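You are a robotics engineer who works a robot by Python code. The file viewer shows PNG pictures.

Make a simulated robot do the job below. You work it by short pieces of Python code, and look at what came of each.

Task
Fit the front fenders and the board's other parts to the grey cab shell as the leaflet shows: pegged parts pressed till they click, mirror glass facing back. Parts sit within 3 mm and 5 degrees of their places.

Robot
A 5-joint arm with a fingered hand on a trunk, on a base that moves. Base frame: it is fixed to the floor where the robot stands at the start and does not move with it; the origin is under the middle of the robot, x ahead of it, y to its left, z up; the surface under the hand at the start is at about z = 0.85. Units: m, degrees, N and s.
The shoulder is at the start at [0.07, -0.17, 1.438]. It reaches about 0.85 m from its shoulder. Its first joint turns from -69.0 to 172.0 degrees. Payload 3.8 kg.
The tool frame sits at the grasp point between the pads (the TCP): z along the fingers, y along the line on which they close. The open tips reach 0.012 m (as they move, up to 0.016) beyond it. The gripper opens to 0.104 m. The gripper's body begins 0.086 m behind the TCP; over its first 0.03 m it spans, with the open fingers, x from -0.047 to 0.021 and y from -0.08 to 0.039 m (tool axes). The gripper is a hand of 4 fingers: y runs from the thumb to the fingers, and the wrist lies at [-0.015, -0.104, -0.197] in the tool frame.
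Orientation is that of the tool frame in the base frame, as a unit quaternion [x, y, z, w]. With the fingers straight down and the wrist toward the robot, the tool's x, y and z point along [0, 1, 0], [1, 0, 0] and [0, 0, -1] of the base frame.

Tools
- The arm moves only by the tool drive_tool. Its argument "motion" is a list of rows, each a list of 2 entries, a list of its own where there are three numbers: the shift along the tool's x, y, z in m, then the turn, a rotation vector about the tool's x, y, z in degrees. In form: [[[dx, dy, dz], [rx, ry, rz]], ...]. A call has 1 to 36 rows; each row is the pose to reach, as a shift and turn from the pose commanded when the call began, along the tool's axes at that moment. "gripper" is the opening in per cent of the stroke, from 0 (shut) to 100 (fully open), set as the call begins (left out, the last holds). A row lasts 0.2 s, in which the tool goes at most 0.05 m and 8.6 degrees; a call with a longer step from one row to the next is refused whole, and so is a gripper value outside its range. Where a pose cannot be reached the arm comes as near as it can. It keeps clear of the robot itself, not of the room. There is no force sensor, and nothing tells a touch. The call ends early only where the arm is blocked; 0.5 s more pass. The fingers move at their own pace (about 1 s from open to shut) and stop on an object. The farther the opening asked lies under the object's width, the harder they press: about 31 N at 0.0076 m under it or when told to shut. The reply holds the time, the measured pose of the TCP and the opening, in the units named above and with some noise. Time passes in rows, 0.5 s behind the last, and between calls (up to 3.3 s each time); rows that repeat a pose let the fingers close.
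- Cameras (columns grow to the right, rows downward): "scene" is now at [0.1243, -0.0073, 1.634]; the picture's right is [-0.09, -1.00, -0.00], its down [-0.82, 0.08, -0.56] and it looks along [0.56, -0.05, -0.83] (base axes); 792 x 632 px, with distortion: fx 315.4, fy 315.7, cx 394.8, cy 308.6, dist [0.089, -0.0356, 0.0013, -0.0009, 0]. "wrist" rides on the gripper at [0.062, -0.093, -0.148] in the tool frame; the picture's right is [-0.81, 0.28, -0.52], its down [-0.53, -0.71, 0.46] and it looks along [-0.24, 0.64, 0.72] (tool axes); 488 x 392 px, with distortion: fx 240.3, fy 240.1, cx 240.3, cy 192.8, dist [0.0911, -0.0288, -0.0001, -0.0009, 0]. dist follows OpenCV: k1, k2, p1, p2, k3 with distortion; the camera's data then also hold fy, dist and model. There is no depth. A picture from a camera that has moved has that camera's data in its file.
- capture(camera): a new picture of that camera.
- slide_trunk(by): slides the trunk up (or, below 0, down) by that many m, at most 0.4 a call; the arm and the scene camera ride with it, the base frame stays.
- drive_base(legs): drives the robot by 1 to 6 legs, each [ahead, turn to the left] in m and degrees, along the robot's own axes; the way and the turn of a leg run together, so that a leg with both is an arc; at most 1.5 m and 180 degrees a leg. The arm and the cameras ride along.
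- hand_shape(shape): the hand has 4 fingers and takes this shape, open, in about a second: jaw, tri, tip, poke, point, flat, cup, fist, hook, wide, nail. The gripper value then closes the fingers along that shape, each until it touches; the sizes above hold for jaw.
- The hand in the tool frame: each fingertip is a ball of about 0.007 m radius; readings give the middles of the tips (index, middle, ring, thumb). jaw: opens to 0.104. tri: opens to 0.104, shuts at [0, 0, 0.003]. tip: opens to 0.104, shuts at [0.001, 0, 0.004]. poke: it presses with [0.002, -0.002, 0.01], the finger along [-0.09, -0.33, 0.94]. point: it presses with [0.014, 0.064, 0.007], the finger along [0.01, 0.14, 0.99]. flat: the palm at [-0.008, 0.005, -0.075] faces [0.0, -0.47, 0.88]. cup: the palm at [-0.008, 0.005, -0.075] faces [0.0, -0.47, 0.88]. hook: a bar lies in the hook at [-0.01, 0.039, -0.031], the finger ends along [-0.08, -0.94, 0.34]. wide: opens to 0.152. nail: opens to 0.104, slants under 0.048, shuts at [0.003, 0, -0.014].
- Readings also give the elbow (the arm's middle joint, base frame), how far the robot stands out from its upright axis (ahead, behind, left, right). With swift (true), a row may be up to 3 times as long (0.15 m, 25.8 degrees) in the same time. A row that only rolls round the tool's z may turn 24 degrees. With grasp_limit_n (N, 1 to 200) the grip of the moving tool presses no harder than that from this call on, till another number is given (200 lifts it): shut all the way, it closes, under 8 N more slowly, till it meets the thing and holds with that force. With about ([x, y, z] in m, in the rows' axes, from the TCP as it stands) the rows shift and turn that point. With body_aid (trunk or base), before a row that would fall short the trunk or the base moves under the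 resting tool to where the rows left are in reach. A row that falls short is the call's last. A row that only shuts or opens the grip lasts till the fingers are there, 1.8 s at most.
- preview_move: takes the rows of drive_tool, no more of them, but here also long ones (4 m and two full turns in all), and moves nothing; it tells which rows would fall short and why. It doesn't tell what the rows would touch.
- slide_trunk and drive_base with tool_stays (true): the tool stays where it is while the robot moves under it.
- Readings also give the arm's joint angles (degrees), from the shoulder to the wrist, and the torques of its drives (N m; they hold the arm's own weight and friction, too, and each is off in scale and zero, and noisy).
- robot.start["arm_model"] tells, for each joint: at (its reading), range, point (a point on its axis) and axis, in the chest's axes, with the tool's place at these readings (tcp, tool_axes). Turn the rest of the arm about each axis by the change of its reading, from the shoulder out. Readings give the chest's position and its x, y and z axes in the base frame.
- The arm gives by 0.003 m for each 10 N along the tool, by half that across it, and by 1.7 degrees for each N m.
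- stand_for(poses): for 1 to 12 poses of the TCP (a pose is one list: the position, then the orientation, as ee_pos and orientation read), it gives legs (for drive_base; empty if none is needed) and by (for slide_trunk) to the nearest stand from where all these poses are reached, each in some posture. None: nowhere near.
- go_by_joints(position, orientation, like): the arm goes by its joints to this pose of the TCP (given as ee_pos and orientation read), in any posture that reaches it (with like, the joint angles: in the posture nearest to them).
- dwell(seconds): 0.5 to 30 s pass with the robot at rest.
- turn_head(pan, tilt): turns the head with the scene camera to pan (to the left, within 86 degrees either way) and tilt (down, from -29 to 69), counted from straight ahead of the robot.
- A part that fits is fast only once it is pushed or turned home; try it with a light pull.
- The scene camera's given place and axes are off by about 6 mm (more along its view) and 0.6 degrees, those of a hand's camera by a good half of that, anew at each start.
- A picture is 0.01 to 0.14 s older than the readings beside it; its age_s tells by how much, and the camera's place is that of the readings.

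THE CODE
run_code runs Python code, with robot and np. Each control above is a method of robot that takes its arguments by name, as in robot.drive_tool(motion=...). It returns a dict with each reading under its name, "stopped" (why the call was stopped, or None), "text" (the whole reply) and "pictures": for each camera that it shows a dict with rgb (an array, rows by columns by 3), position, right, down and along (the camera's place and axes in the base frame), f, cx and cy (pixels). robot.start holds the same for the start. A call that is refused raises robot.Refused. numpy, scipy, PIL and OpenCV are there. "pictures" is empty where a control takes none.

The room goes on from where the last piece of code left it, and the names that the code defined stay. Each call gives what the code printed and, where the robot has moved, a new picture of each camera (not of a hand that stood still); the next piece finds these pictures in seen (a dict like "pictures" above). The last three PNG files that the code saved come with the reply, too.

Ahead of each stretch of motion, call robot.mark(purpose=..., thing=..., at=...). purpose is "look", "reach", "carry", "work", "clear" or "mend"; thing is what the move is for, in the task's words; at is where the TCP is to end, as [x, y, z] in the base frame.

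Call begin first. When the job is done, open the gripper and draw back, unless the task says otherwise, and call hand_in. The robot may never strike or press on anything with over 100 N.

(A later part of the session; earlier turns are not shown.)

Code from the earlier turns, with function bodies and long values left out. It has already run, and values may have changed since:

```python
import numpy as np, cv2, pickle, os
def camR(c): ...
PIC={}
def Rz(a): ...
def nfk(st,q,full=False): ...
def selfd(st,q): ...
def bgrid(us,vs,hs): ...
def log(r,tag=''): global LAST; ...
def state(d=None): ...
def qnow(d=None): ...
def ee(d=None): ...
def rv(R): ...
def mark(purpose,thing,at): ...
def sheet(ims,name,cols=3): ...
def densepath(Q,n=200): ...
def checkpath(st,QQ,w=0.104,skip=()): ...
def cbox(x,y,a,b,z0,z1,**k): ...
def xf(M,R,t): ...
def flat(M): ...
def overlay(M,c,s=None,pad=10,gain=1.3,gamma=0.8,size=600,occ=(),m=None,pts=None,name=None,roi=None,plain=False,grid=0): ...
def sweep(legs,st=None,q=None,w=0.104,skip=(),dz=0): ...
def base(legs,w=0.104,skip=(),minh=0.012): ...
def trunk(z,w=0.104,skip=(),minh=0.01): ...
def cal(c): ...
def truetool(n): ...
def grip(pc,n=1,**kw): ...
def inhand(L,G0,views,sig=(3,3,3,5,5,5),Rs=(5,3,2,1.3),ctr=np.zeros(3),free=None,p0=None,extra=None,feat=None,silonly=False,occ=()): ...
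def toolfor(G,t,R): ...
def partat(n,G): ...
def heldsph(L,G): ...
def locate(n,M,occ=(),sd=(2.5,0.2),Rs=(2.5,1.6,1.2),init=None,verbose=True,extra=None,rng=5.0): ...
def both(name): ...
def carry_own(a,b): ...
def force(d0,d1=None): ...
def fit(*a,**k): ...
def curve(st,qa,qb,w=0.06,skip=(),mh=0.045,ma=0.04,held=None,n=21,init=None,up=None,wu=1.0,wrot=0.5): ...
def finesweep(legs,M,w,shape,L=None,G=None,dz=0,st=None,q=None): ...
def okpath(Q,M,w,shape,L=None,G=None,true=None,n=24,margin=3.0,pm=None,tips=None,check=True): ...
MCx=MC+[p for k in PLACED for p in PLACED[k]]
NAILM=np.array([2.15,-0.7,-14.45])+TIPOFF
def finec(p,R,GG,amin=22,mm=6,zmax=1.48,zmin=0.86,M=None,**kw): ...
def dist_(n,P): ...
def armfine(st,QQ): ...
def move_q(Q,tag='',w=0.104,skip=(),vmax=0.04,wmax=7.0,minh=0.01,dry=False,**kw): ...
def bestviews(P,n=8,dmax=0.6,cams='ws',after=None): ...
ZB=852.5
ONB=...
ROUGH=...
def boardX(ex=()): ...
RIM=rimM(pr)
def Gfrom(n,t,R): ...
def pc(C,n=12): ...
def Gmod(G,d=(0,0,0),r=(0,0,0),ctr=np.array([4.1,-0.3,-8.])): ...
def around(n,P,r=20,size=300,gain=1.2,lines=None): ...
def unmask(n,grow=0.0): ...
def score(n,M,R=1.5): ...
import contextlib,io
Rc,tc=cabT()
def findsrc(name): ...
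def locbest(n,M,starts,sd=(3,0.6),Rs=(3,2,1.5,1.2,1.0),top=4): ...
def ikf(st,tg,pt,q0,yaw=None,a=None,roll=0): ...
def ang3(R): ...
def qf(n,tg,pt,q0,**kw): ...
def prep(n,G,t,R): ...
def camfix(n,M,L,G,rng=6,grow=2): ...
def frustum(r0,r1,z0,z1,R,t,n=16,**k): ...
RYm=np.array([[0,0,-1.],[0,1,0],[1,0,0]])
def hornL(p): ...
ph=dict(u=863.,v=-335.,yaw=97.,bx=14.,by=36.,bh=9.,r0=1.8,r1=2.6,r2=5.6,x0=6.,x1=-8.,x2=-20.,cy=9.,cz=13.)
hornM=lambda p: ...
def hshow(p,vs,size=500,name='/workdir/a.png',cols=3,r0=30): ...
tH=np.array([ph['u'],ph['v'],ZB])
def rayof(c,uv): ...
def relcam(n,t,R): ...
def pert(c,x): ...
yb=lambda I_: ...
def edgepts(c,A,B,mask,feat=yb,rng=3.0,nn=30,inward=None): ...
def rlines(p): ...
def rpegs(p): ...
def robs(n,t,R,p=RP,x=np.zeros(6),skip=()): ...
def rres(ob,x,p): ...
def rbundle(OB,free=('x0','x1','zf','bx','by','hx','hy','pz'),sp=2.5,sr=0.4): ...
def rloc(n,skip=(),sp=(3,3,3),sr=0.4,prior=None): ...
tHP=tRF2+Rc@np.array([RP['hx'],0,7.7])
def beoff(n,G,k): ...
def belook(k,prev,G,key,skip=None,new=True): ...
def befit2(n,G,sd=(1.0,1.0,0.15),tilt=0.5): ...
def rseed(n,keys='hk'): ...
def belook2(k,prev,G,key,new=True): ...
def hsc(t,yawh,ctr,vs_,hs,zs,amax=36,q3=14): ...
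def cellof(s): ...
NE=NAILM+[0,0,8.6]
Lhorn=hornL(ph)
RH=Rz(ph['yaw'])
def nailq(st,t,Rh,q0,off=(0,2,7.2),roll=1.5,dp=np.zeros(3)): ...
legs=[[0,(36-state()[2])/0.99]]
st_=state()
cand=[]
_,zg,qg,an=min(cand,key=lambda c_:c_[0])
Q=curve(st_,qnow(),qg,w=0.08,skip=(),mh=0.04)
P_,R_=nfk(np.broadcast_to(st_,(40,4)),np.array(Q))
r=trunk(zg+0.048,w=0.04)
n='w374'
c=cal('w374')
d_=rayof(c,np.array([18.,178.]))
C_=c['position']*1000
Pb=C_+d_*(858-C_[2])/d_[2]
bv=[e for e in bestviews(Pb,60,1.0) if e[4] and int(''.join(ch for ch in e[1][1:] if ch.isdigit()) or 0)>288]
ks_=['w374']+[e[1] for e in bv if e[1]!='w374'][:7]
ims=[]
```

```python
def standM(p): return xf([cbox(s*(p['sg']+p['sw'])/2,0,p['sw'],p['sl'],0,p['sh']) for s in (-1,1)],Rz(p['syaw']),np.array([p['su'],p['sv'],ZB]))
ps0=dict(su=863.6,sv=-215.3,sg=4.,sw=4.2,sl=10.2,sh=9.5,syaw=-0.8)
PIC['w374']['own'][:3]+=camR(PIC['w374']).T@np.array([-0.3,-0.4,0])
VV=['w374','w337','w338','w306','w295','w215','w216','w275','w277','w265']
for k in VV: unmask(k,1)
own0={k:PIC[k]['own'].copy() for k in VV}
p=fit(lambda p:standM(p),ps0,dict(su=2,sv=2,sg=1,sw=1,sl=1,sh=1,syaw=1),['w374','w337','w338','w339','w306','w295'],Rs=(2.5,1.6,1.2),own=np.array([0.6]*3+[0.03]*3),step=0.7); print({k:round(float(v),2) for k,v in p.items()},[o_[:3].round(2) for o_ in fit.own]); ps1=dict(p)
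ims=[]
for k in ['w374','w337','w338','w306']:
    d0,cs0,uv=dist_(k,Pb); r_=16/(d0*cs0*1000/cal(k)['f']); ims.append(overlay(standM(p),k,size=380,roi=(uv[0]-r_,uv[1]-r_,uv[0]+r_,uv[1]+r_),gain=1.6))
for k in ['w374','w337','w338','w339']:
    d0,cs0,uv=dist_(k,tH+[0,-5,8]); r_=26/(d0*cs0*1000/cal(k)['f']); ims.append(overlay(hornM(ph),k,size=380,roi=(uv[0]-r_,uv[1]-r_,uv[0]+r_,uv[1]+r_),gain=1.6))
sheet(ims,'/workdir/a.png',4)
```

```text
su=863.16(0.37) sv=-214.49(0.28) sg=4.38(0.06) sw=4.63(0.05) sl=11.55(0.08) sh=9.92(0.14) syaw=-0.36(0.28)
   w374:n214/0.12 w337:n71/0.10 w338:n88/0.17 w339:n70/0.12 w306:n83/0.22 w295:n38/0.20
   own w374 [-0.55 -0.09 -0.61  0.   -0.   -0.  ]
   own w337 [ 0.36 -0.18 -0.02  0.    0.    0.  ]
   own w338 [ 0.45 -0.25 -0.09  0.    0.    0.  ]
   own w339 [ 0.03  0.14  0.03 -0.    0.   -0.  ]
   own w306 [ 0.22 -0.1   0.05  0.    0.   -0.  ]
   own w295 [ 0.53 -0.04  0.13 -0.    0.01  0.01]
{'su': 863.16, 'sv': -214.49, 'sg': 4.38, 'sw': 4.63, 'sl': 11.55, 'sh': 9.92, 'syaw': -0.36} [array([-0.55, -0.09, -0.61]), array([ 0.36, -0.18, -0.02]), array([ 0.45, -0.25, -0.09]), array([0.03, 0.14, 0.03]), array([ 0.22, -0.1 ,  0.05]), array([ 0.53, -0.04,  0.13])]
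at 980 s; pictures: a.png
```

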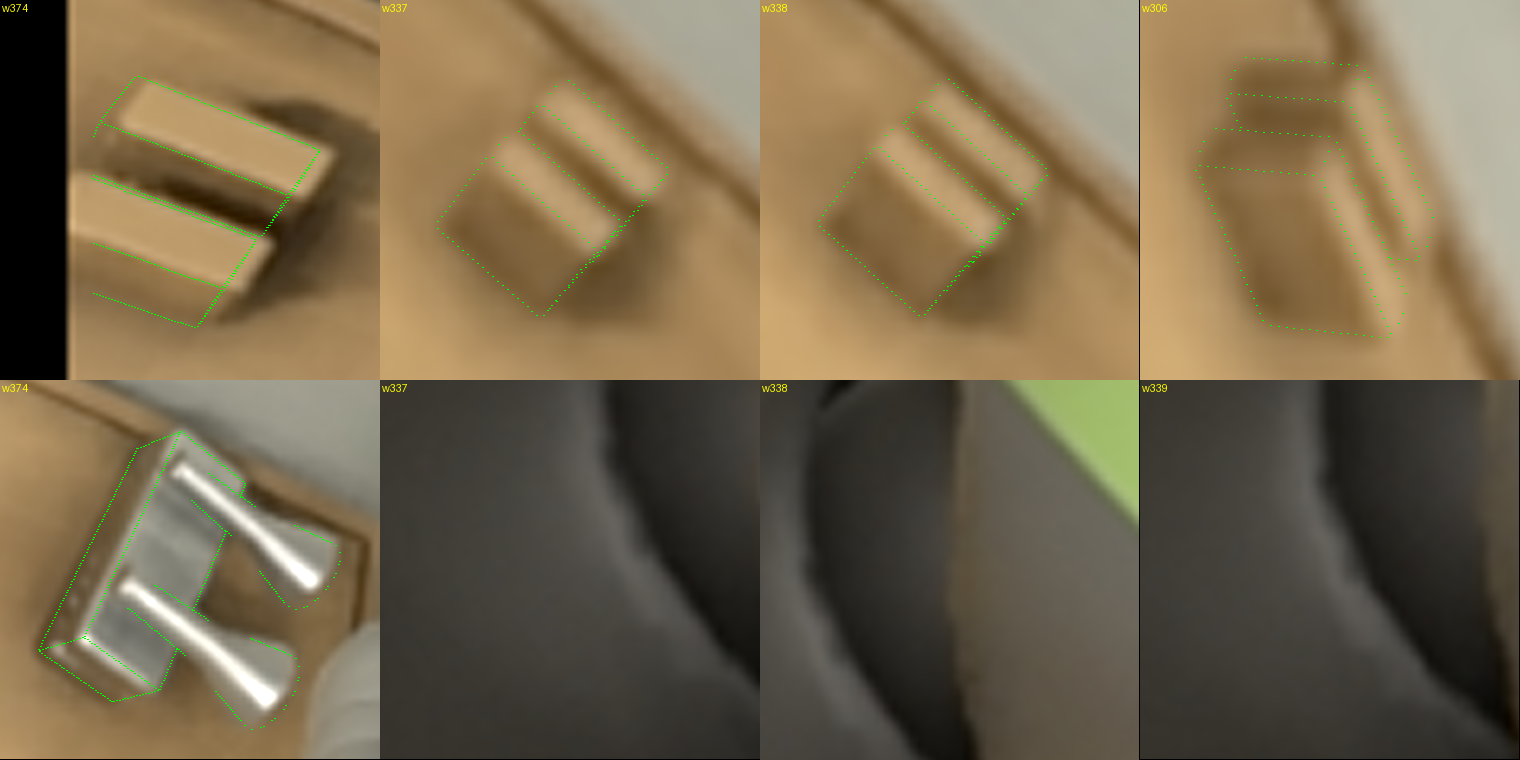

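```python
def hfitM(p): return standM(ps1)+hornM({**ph,**p})
VV=['w374','w215','w216','w275','w277','w265']
for k in VV: PIC[k]['own']=own0[k].copy(); unmask(k,1)
locate('w374',hfitM({}),init=own0['w374'],rng=0,sd=(1.5,0.15),Rs=(2.0,1.4,1.1))
fr=dict(u=0.6,v=0.6,yaw=1,bx=0.7,by=0.7,bh=0.6,r2=0.5,x2=1,cz=0.7,r1=0.4,x1=2)
p=fit(hfitM,{k:ph[k] for k in fr},fr,VV,Rs=(1.8,1.3,1.0),own=np.array([0.8]*3+[0.05]*3),step=0.7); ph2={**ph,**p}
for k,o_ in zip(VV,fit.own): PIC[k]['own']=PIC[k]['own']+o_
n='w374'; p_,R_=truetool(n); print('true-fk',((p_-nfk(state(),qnow())[0])*1000).round(1),'true-ee',((p_-ee(LAST)[0])*1000).round(1))
tH=np.array([ph2['u'],ph2['v'],ZB]); RH=Rz(ph2['yaw'])
def nailsin(n,t,R):
    p_,R_=truetool(n); ft=np.array(PIC[n]['read']['fingertips'])[[0,3]]*1000; w_=PIC[n]['read']['gripper_width']*1000
    E_=np.array([[NE[0],NE[1]+s*(w_/2+1.9),NE[2]+s*0.6] for s in (1,-1)]); X_=(p_*1000+E_@R_.T-t)@R; print(n,'nail edges index, thumb',X_.round(1).tolist(),'angles',np.round(ang3(R_),1)); return X_
nailsin(n,tH,RH)
hshow(ph2,VV)
```

```text
w374 n 232 mad 0.31 true-cam [-1.9  0.2 -0.1] [-0.01  0.   -0.17] true-ee [-3.3  1.4 -0. ] true-fk [-1.9  0.2 -0.1]
u=865.12(0.08) v=-334.72(0.21) yaw=74.91(0.18) bx=14.31(0.10) by=32.56(0.14) bh=10.38(0.08) r2=5.53(0.11) x2=-19.48(0.18) cz=13.66(0.10) r1=0.71(0.16) x1=-3.77(0.95)
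   w374:n544/0.19 w215:n216/0.28 w216:n229/0.31 w275:n260/0.27 w277:n278/0.31 w265:n114/0.49
   own w374 [-1.34 -0.09  1.4   0.04  0.   -0.04]
   own w215 [ 0.05 -0.39 -0.18  0.01  0.01  0.01]
   own w216 [ 0.16 -0.08 -0.41  0.01  0.01  0.02]
   own w275 [-0.19  0.27 -0.39 -0.02  0.01  0.01]
   own w277 [-0.18  0.07 -0.56 -0.01  0.01 -0.  ]
   own w265 [-0.45  0.41  0.09 -0.01 -0.01 -0.01]
true-fk [-1.1  0.4 -1.9] true-ee [-2.5  1.6 -1.8]
w374 nail edges index, thumb [[-1.6, -18.8, 57.0], [-1.6, 25.3, 57.0]] angles [-14.7 -15.1   1.5]
at 980 s; pictures: a.png
```

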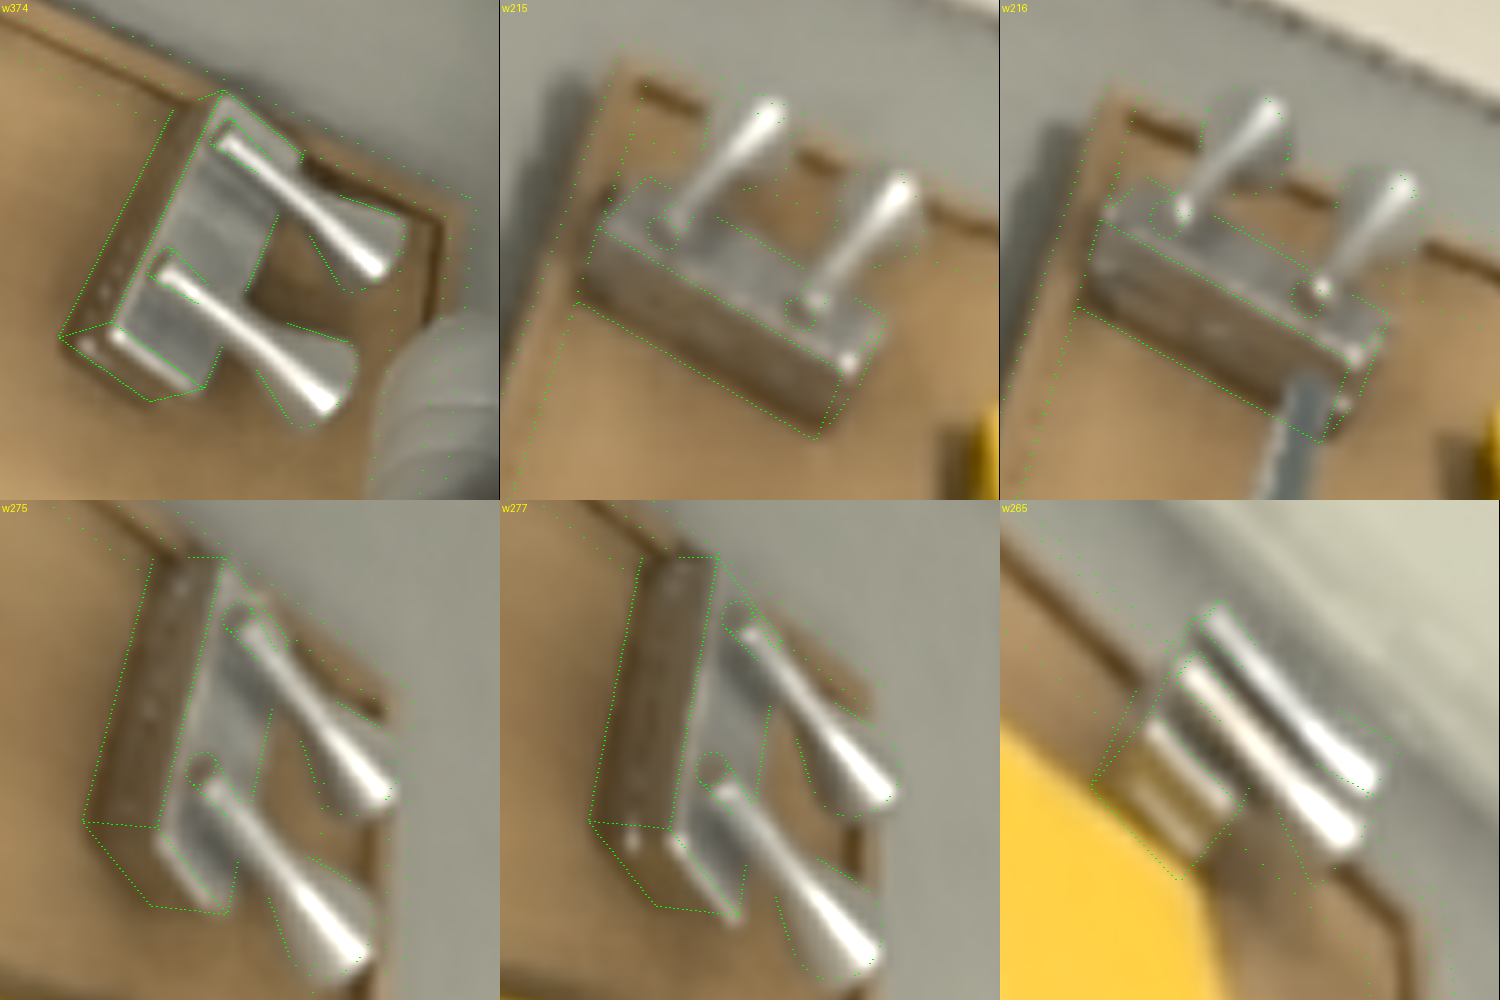

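```python
ph.update(ph2); ph.update(r1=2.3,x1=-8.0,x0=6.0,r0=2.0)
def hornL(p):
    M=[cbox(0,0,p['bx'],p['by'],0,p['bh'],rho=0.5)]
    for s in (-1,1):
        M.append(frustum(p['r0'],p['r1'],-p['x0'],-p['x1'],RYm,[0,s*p['cy'],p['cz']],use=False)); M.append(frustum(p['r1'],p['r2'],-p['x1'],-p['x2'],RYm,[0,s*p['cy'],p['cz']]))
    return M
Lhorn=hornL(ph); ONB['horn']=(Lhorn,(tH,RH)); HV=standM(ps1)+xf(Lhorn,RH,tH)
q_=qf('w374',tH+RH@np.array([0,1.8,55.5]),NE,qnow(),yaw=-15.0,roll=1.5); print(q_-qnow(),qf.an)
r=move_q([q_],'aim',w=0.04,skip=('parts',),vmax=0.01); assert not r['stopped']
r=log(robot.slide_trunk(by=-0.035),'trunk'); d_free=LAST
def hlook(k,prev,new=True):
    n='w'+k
    if new: both(k)
    PIC[n]['own']=carry_own(prev,n); unmask(n,1); locate(n,HV,init=PIC[n]['own'].copy(),rng=3,sd=(1.2,0.1),Rs=(2.2,1.5,1.1))
    locbest(n,HV,[(0,0,0),(1,0,0),(-1,0,0),(0,1,0),(0,-1,0),(0,0,1),(0,0,-1)],sd=(1.0,0.08),Rs=(1.8,1.3,1.0),top=2); X_=nailsin(n,tH,RH); unmask(n,-1)
    sheet([overlay(HV+RIM[3:4],n,size=800,roi=(175,175,290,290),gain=1.7),overlay(HV+RIM[3:4],n,size=800,roi=(0,120,170,290),gain=1.7)],'/workdir/a.png',2); print(LAST['fingertips'][0],LAST['fingertips'][3],force(d_free)); return X_
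X_=hlook('375','w374')
```

```text
[ 2.5809  0.0108 -3.3842  1.6702  0.0264] [-15.  -12.9   1.5]
[1] rows {'hand': 0.045, 'at': 0.99, 'arm': 0.07, 'self': 0.281, 'qm': 20.5} every row is in reach
t 981.7 stop None | st [ 0.0239  0.0187 36.1569  1.0533] q [ 79.1  56.6  22.4 -66.8  -6.1] 
  tcp [ 0.866  -0.3388  0.9047] y [ 0.9668 -0.2544  0.0257] z [-0.0325 -0.2218 -0.9746] w 0.0403 nail
w375 n 221 mad 0.15 true-cam [-1.8 -0.1 -2.4] [ 0.02  0.   -0.08] true-ee [-2.  -0.  -1.8] true-fk [-1.8 -0.1 -2.4]
w375 (0, 0, 1) score 245 n 341 mad 0.15 true-fk [-1.8 -0.1 -2.4] [ 0.02  0.08 -0.07]
w375 (0, 0, 0) score 245 n 341 mad 0.15 true-fk [-1.8 -0.1 -2.4] [ 0.02  0.08 -0.07]
w375 nail edges index, thumb [[0.1, -20.7, 20.7], [0.2, 23.4, 20.8]] angles [-14.9 -12.9   1.5]
[0.0007, 0.0276, -0.0135] [0.0018, -0.0274, -0.0147] [0. 0. 0.]
at 983 s; pictures: scene, wrist, a.png
```

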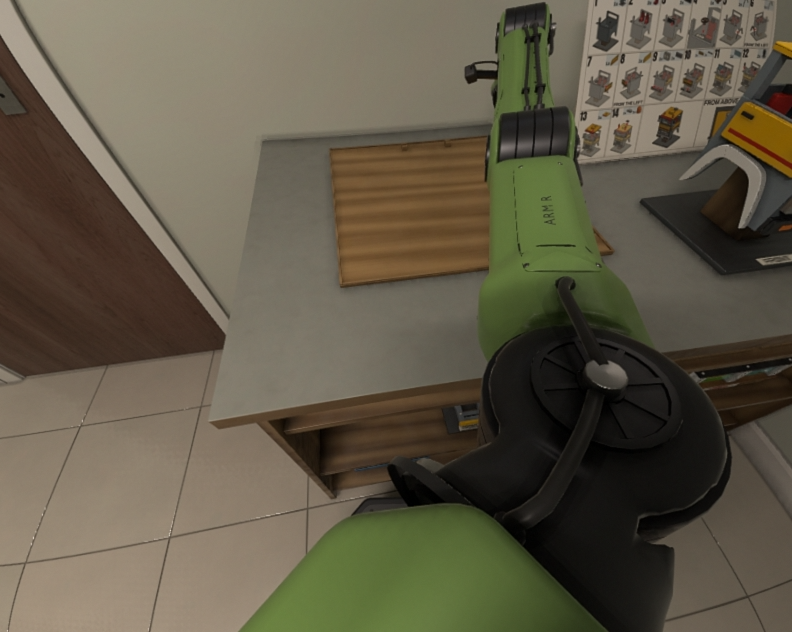

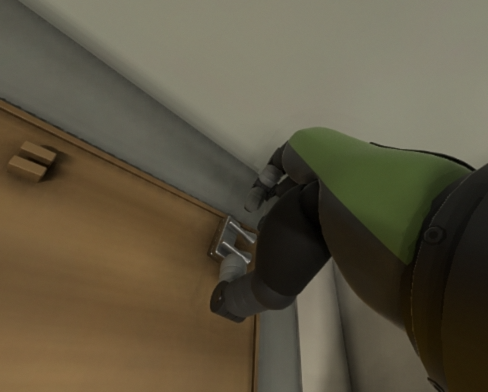

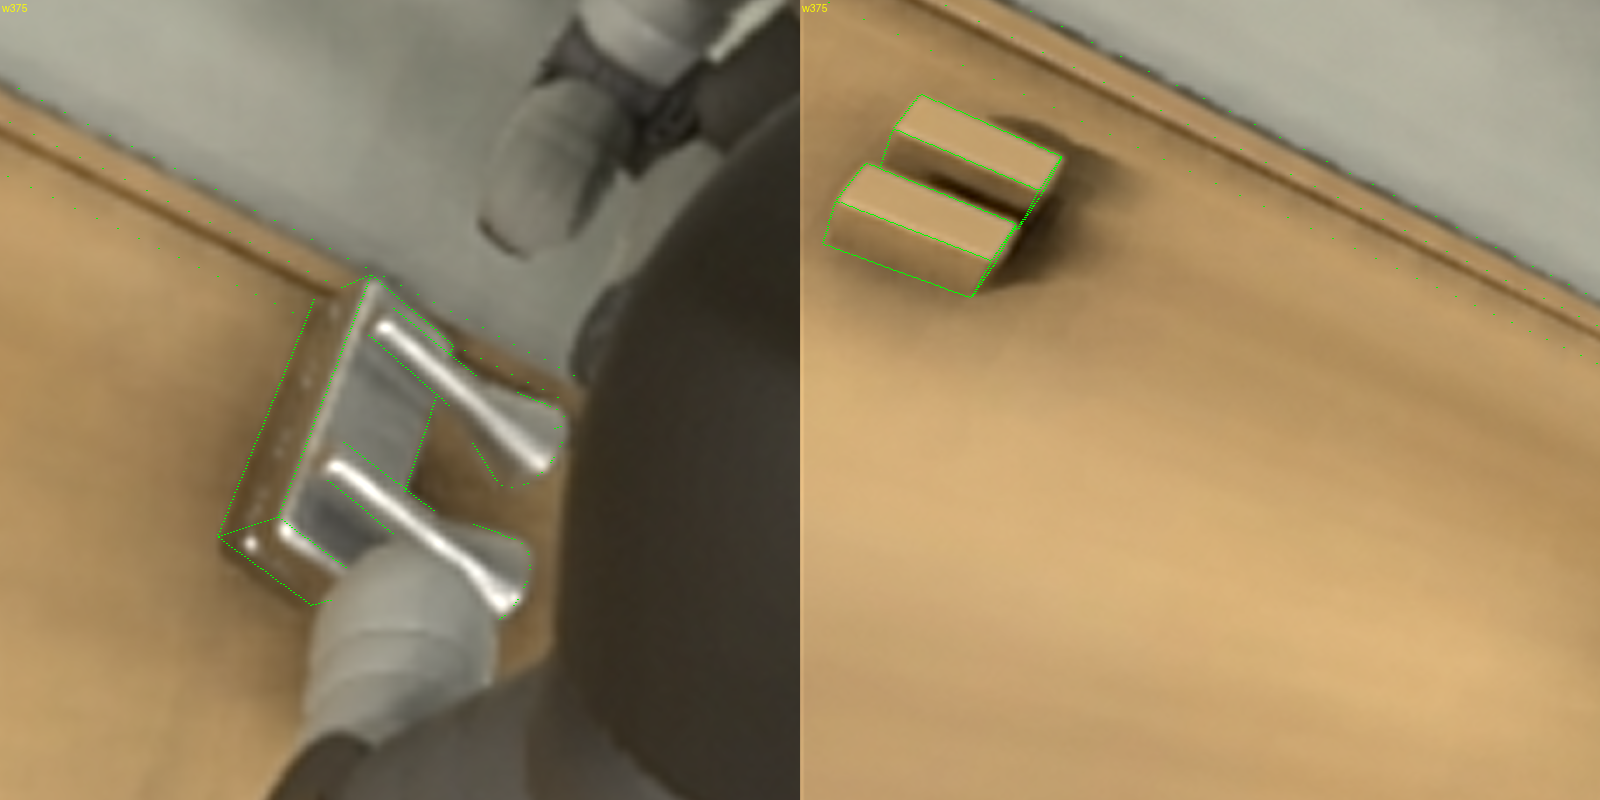

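```python
r=log(robot.slide_trunk(by=-0.0137),'trunk'); print(r['stopped'],r['gripper_width'])
X_=hlook('376','w375')
```

```text
None 0.0403
w376 n 217 mad 0.16 true-cam [-1.2  0.2 -1.4] [-0.01  0.01 -0.05] true-ee [-2.   1.2 -1.9] true-fk [-1.2  0.2 -1.4]
w376 (0, 0, 1) score 243 n 347 mad 0.16 true-fk [-1.3  0.2 -1.4] [-0.04  0.03 -0.03]
w376 (-1, 0, 0) score 242 n 346 mad 0.17 true-fk [-1.3  0.2 -1.4] [-0.04  0.01 -0.05]
w376 nail edges index, thumb [[0.7, -20.9, 6.1], [0.8, 23.2, 6.1]] angles [-14.8 -13.    1.5]
[0.0007, 0.0276, -0.0135] [0.0018, -0.0274, -0.0147] [ 0.2 -0.2 -0.2]
at 984 s; pictures: scene, wrist, a.png
```

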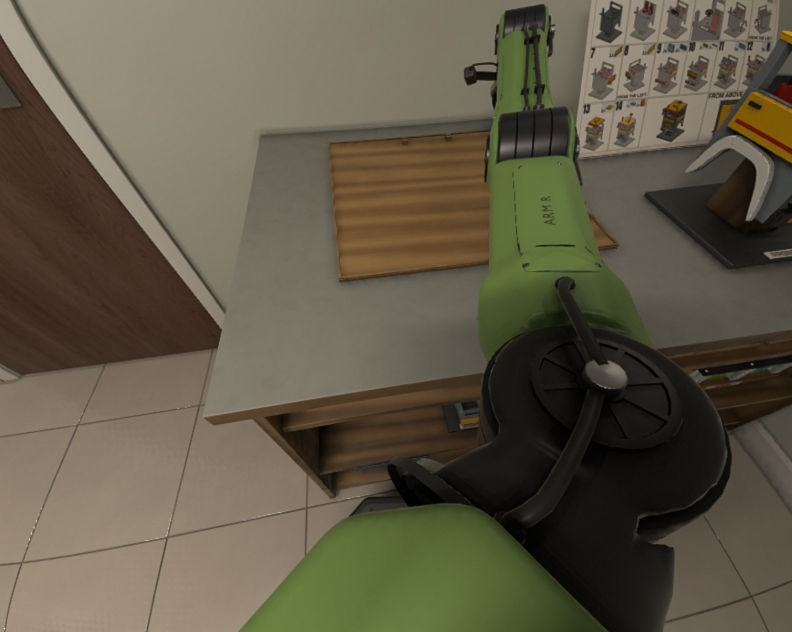

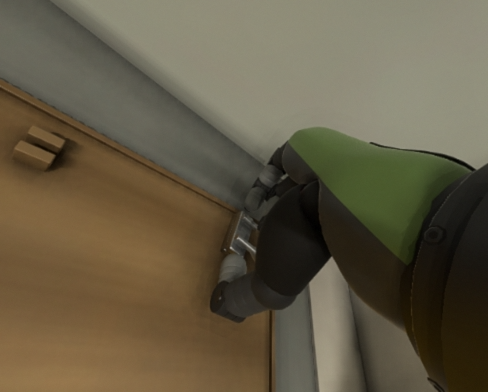

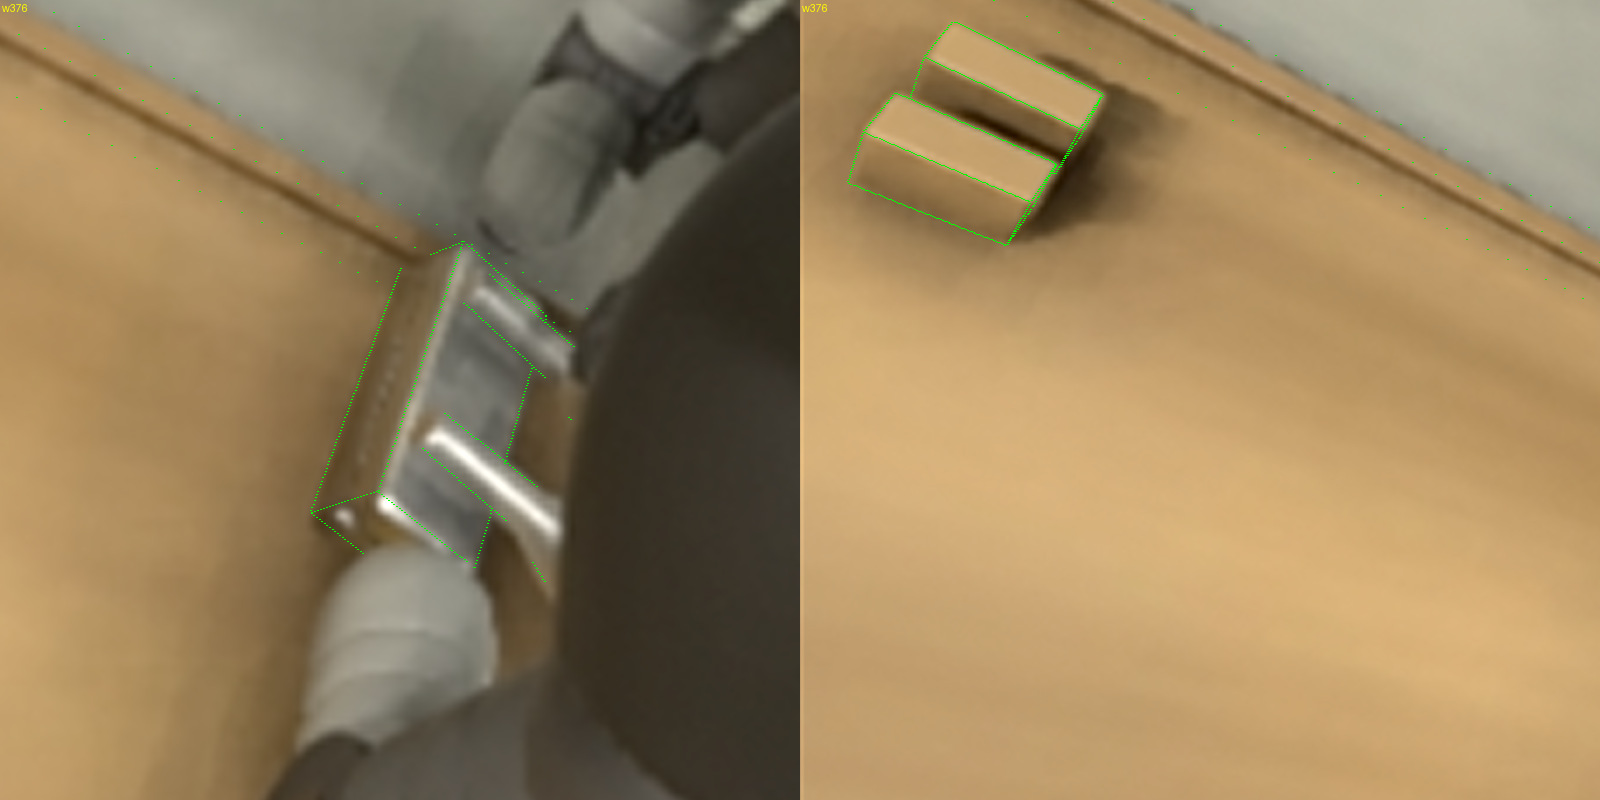

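```python
d_free=LAST
r=grip(0,1,grasp_limit_n=6); print(force(d_free))
both('377'); n='w377'; PIC[n]['own']=carry_own('w376',n); unmask(n,0); locate(n,standM(ps1),init=PIC[n]['own'].copy(),rng=2.5,sd=(0.8,0.03),Rs=(2.0,1.4,1.0))
Gh0=Gfrom('w376',tH,RH); print(Gh0[0].round(2))
def hfit(n,G,starts=((0,0,0),(0,-1.5,0),(0,1.5,0)),sig=(1.0,1.5,0.6,1.5,2.5,2.5),Rs=(2.5,1.7,1.2,1.0),show=True,feat=None,name='/workdir/a.png'):
    unmask(n,0); out=[]
    for d0 in starts:
        d0=np.array(d0,float); rr=d0[3:] if len(d0)>3 else np.zeros(3)
        with contextlib.redirect_stdout(io.StringIO()): G2=inhand(Lhorn,Gmod(G,d0[:3],rr,ctr=NE),[n],sig=sig,Rs=Rs,ctr=NE,feat=feat)
        t,R=partat(n,G2); out.append((score(n,xf(Lhorn,R,t)),G2))
    out.sort(key=lambda x:-x[0][0])
    for s_,G2 in out[:3]: print(n,'score %.0f n %d mad %.2f'%s_,G2[0].round(2),'rot (horn axes)',rv(G[1].T@G2[1]).round(1))
    G2=out[0][1]; t,R=partat(n,G2)
    if show: unmask(n,-1); sheet([overlay(xf(Lhorn,R,t),n,size=750,roi=(205,190,285,270),gain=1.8),overlay(xf(Lhorn,R,t),n,size=750,roi=(205,190,285,270),gain=1.8,plain=True)],name,2)
    return G2
G377=hfit(n,Gh0); t,R=partat(n,G377); print((t-tH)@RH,rv(RH.T@R))
```

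```text
grip None 0.0284 [[0.0023, 0.0208, -0.0141], [-0.0082, -0.0041, -0.0518], [-0.0248, -0.0069, -0.0594], [0.0021, -0.0224, -0.0145]]
[-1.1  0.5  0.8]
w377 n 133 mad 0.14 true-cam [-1.3  0.1 -1.9] [-0.  0. -0.] true-ee [-1.8  1.2 -2. ] true-fk [-1.3  0.1 -1.9]
[4.47 0.35 0.79]
w377 score 68 n 112 mad 0.15 [ 4.64 -1.94  0.84] rot (horn axes) [ 1.3  0.2 -0.1]
w377 score 68 n 115 mad 0.13 [ 4.72 -0.86  0.89] rot (horn axes) [ 0.2 -0.2  0.3]
w377 score 60 n 95 mad 0.10 [4.8  1.26 0.74] rot (horn axes) [ 0.  -0.1  0.7]
[0.1409 2.0165 0.1445] [1.2017 0.2328 0.0241]
at 985 s; pictures: scene, wrist, a.png
```

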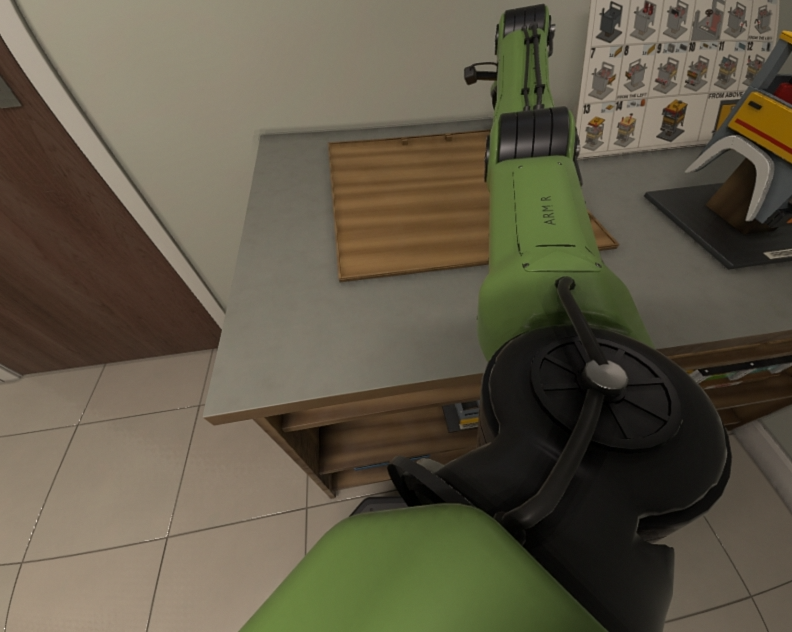

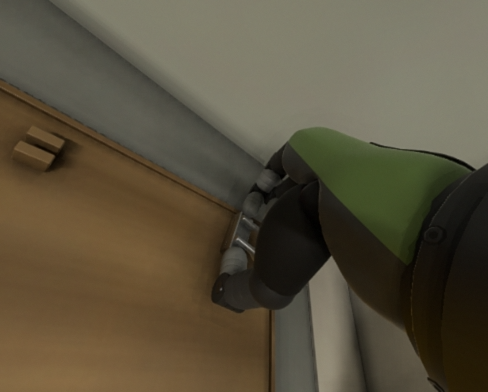

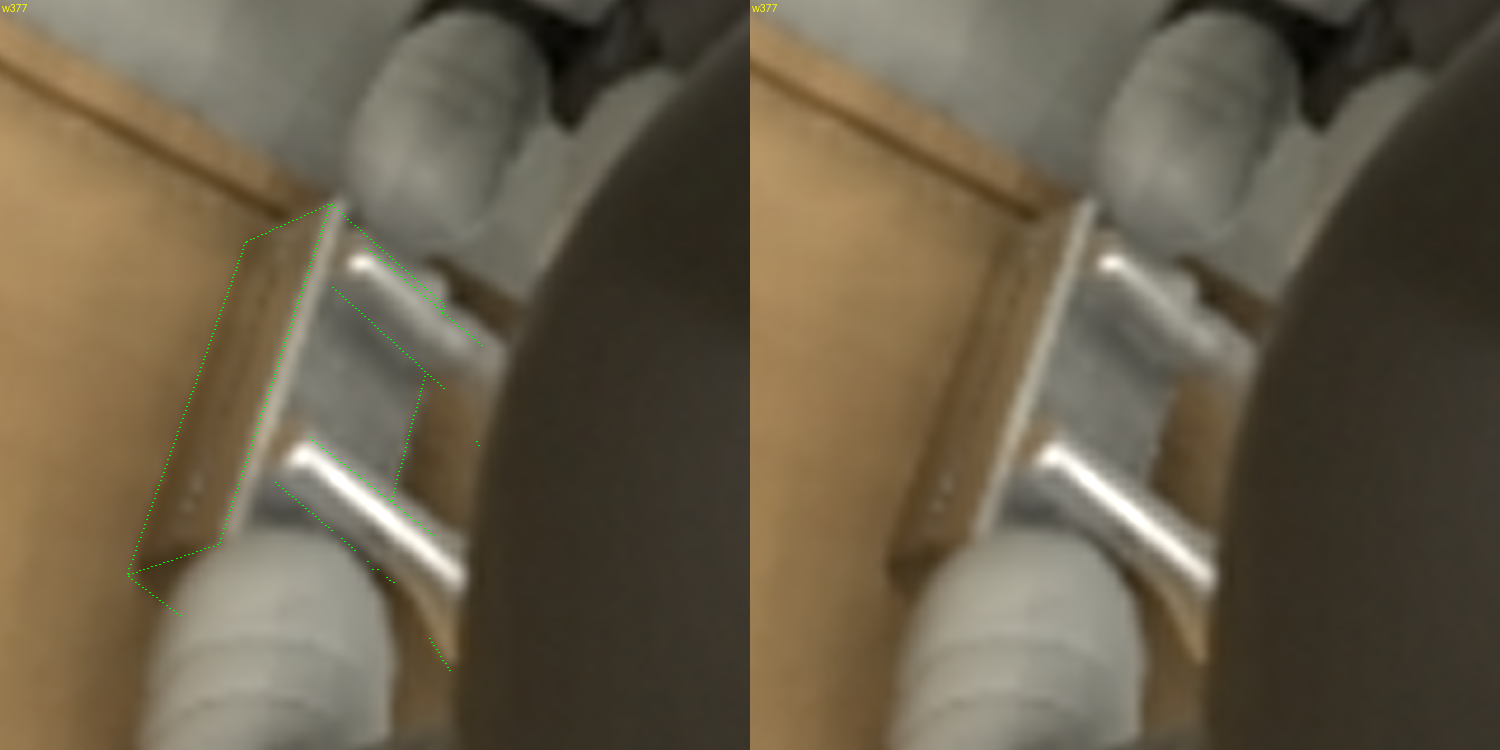

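```python
def spot(n,uv,r=2.2):
    I_=cal(n)['rgb'].astype(float).mean(2); uv=np.array(uv,float)
    for it in range(4):
        x0,y0=int(uv[0]-r-1),int(uv[1]-r-1); W=I_[y0:y0+int(2*r+4),x0:x0+int(2*r+4)]; Y,X=np.mgrid[y0:y0+W.shape[0],x0:x0+W.shape[1]]
        k=np.hypot(X-uv[0],Y-uv[1])<r; w=np.clip(W-(W[k].min()+0.7*(W[k].max()-W[k].min())),0,None)*k; uv=np.array([(w*X).sum(),(w*Y).sum()])/w.sum()
    return uv
mark('carry','horn',(tHP+[0,0,2])/1000); d_free=LAST
r=log(robot.slide_trunk(by=0.03),'trunk'); print(force(d_free),r['gripper_width'],r['fingertips'][0],r['fingertips'][3]); ONB.pop('horn',None)
both('378'); n='w378'; PIC[n]['own']=carry_own('w377',n)
G377=(np.array([4.7,-0.9,0.85]),Gh0[1])
G378=hfit(n,G377,starts=((0,0,0),(0,-0.7,0),(0,0.7,0),(0,0,0,0,4,0),(0,0,0,0,-4,0)),sig=(1,0.7,0.6,1.5,2.5,2.5),show=False)
sheet([overlay(xf(Lhorn,*partat(k,G_)[::-1]),k,size=500,roi=(210,200,275,265),gain=1.8,plain=pl) for pl in (False,True) for k,G_ in (('w376',Gh0),('w377',G377),('w378',G378))],'/workdir/a.png',3)
```

```text
[-0.8  0.3  1.2] 0.0279 [0.0023, 0.0208, -0.0141] [0.0021, -0.0224, -0.0145]
w378 score 55 n 95 mad 0.15 [ 4.9  -2.47  1.3 ] rot (horn axes) [ 1.8 -5.1 -1.5]
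w378 score 54 n 94 mad 0.17 [ 5.03 -0.89  0.84] rot (horn axes) [-1.2 -4.8  1.1]
w378 score 53 n 93 mad 0.20 [ 4.93 -0.92  0.83] rot (horn axes) [-1.1 -4.3  1.1]
at 986 s; pictures: scene, wrist, a.png
```

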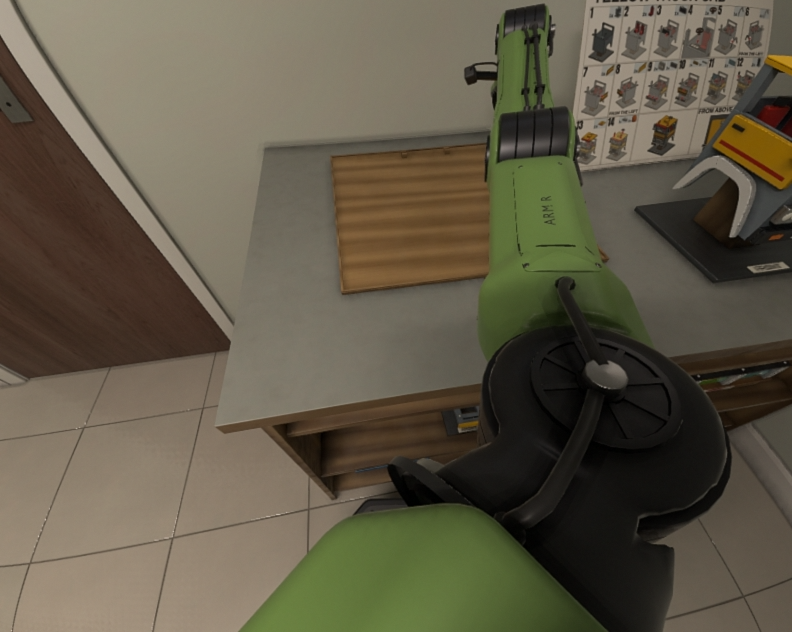

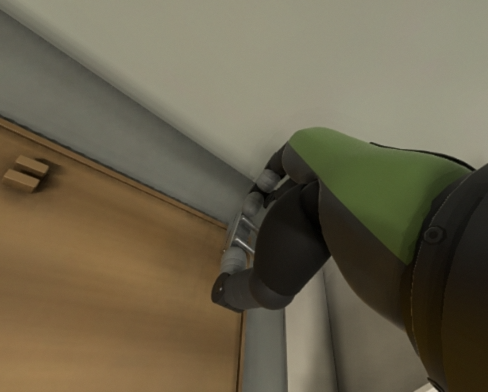

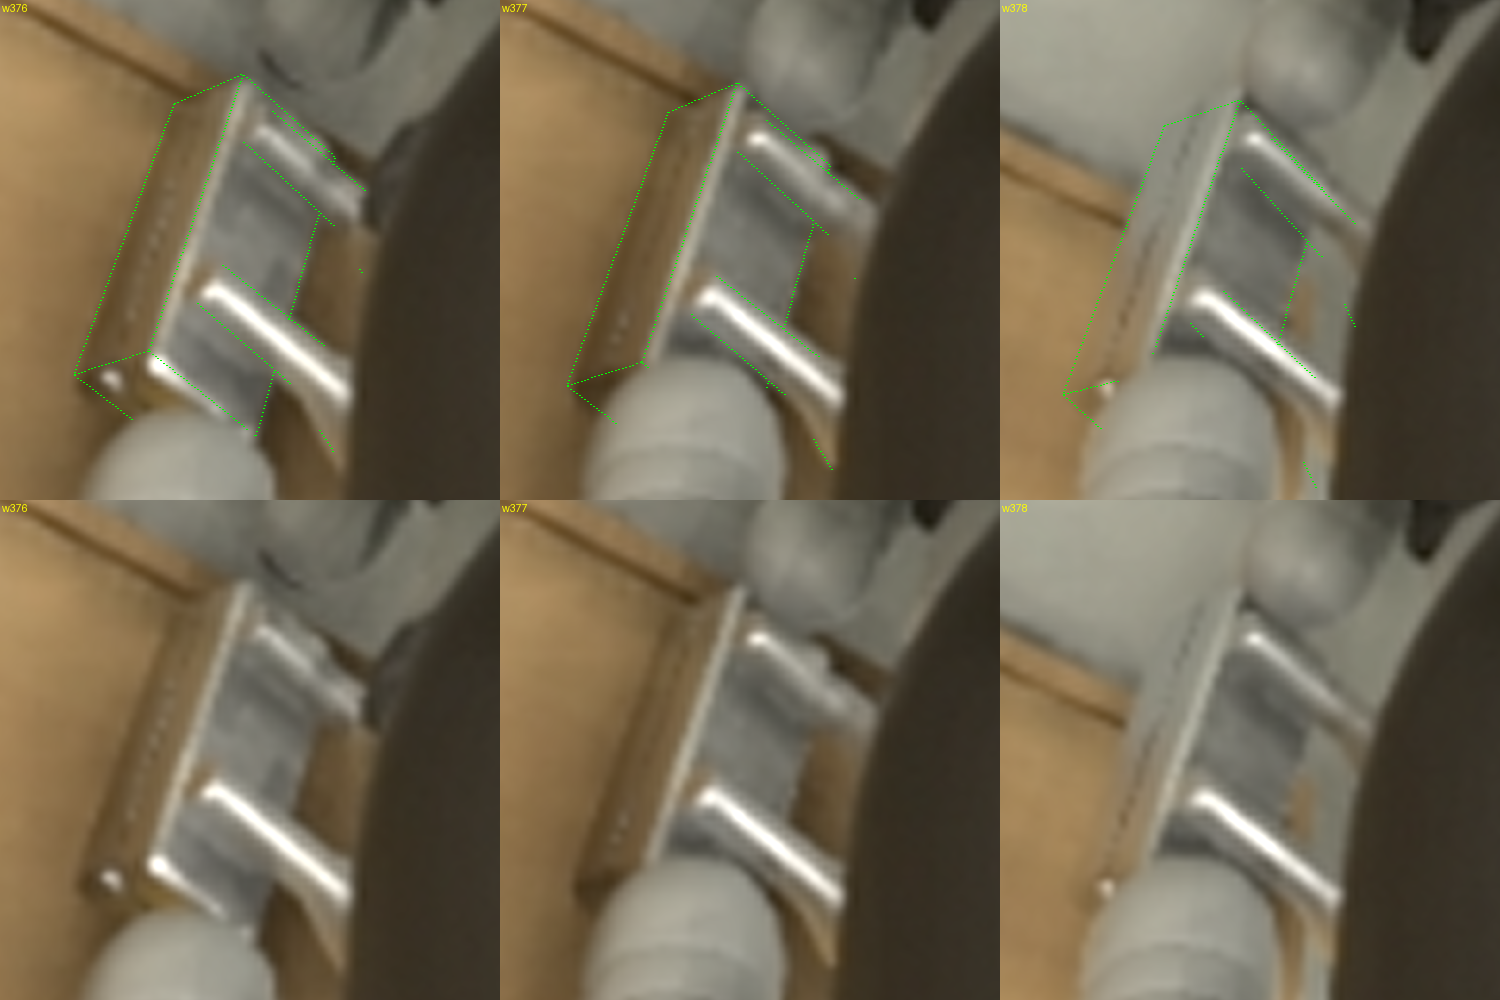

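```python
G378=(np.array([4.7,-0.5,0.8]),Gh0[1])
p,R=toolfor(G378,tHP,Rc); st_=state(); dpH=np.array([-0.003,0.003,-0.002])
c=finec(p-dpH,R,bgrid([min(st_[0],0.0249)],[st_[1]],np.arange(8,14.1,0.5)),hc=-0.06); c=c[c[:,5]<80]; pc(c)
print(findsrc('pc'))
```

```text
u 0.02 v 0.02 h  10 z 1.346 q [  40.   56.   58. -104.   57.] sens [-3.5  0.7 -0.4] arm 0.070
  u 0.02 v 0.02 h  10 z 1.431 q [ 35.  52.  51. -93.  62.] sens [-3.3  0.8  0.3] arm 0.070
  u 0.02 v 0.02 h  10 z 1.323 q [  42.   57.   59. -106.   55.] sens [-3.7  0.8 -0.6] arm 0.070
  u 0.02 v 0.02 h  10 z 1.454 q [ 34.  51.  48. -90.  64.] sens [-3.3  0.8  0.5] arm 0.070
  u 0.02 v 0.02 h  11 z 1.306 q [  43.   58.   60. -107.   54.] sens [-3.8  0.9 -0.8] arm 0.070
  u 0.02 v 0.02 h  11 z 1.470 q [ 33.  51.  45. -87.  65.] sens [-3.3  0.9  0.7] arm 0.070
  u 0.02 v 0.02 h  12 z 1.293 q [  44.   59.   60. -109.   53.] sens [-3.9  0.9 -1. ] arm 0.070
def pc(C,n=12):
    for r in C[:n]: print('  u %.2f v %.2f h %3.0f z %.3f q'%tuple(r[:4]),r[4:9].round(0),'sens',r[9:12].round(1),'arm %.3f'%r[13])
at 986 s; pictures: none, as the robot has not moved
```

```python
c=finec(p-dpH,R,bgrid([min(st_[0],0.0249)],[st_[1]],[10.7]),hc=-0.06); c=c[c[:,5]<80]; c=c[np.argmin(c[:,3])]; qP=c[4:9]; zP=c[3]; print(qP,zP)
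zt=zP+0.036; s_=sweep([],w=0.03,skip=('parts',),dz=zt-state()[3]); print(s_)
S_=np.r_[state()[:3],zt]; Q=curve(S_,qnow(),qP,w=0.03,skip=(),mh=0.04,held=heldsph(Lhorn,G378),up=G378[1][:,2],wu=0.5)
print(checkpath(S_,densepath([qnow()]+Q),0.03)); legs=[[0,(10.7-S_[2])/0.99]]
fs=finesweep(legs,MCx,30,'nail',L=Lhorn,G=G378,st=S_,q=qP); s2=sweep(legs,st=S_,q=qP,w=0.03,skip=('cab',)); print(s2)
assert min(s_['hand'],s_['arm'])>0.02 and fs>15 and s2['hand']>0.025 and s2['arm']>0.025
r=trunk(zt,w=0.03,skip=('parts',))
r=move_q(Q,'carry',w=0.03,vmax=0.025,wmax=5); assert not r['stopped']
r=base([[0,(10.7-state()[2])/0.99]],w=0.03,skip=('cab',)); assert not r['stopped']; d_free=LAST
both('379'); n='w379'; PIC[n]['own']=np.r_[camR(PIC[n]).T@(dpH*1000),0,0,0]; camfix(n,MCx,Lhorn,G378,rng=8); prep(n,G378,tHP,Rc); print(LAST['gripper_width'],LAST['fingertips'][0],LAST['fingertips'][3])
overlay(MCx+xf(Lhorn,*partat(n,G378)[::-1]),n,size=1300,name='/workdir/a.png',roi=(60,100,420,392))
```

```text
[  42.3473   57.6466   59.5065 -106.5556   54.5039] 1.3158652538446383
{'hand': 0.025, 'arm': 0.023, 'umax': 0.025, 'end': array([ 0.0253,  0.0183, 36.1569,  1.3519])}
most lean of the held part 2.0
{'hand': 0.048, 'at': 0.0, 'arm': 0.023, 'self': 0.269, 'qm': 8.4}
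fine sweep {'part': 36.8, 'hand': 43.5}
{'hand': 0.133, 'arm': 0.094, 'umax': 0.025, 'end': array([ 0.0253,  0.0183, 10.4429,  1.3519])}
trunk None [ 0.0243  0.0176 36.1569  1.3519]
[12] rows {'hand': 0.049, 'at': 0.0, 'arm': 0.023, 'self': 0.269, 'qm': 8.4} every row is in reach
t 992.9 stop None | st [ 0.024   0.0176 36.1569  1.3518] q [  42.3   57.7   59.8 -106.7   54.5] 
  tcp [ 0.7569 -0.3136  1.134 ] y [ 0.4236 -0.9054  0.0287] z [-0.1895 -0.1196 -0.9746] w 0.0281 nail
{'hand': 0.134, 'arm': 0.093, 'umax': 0.024, 'end': array([ 0.024 ,  0.0176, 10.4429,  1.3518])}
base None [ 0.0238  0.0173 10.3437  1.3518]
w379 score 1110 n 2324 mad 0.51 true-fk [-3.2  3.7 -1.8] [-0.16 -0.16 -0.56] [1109, 1109, 1108, 1108, 1105, 1105, 998]
w379 part off place [-4.84 -3.5  37.55] rot [-0.24 -0.37 -1.07]
0.0281 [0.0016, 0.021, -0.0137] [0.0008, -0.0229, -0.015]
at 995 s; pictures: scene, wrist, a.png
```

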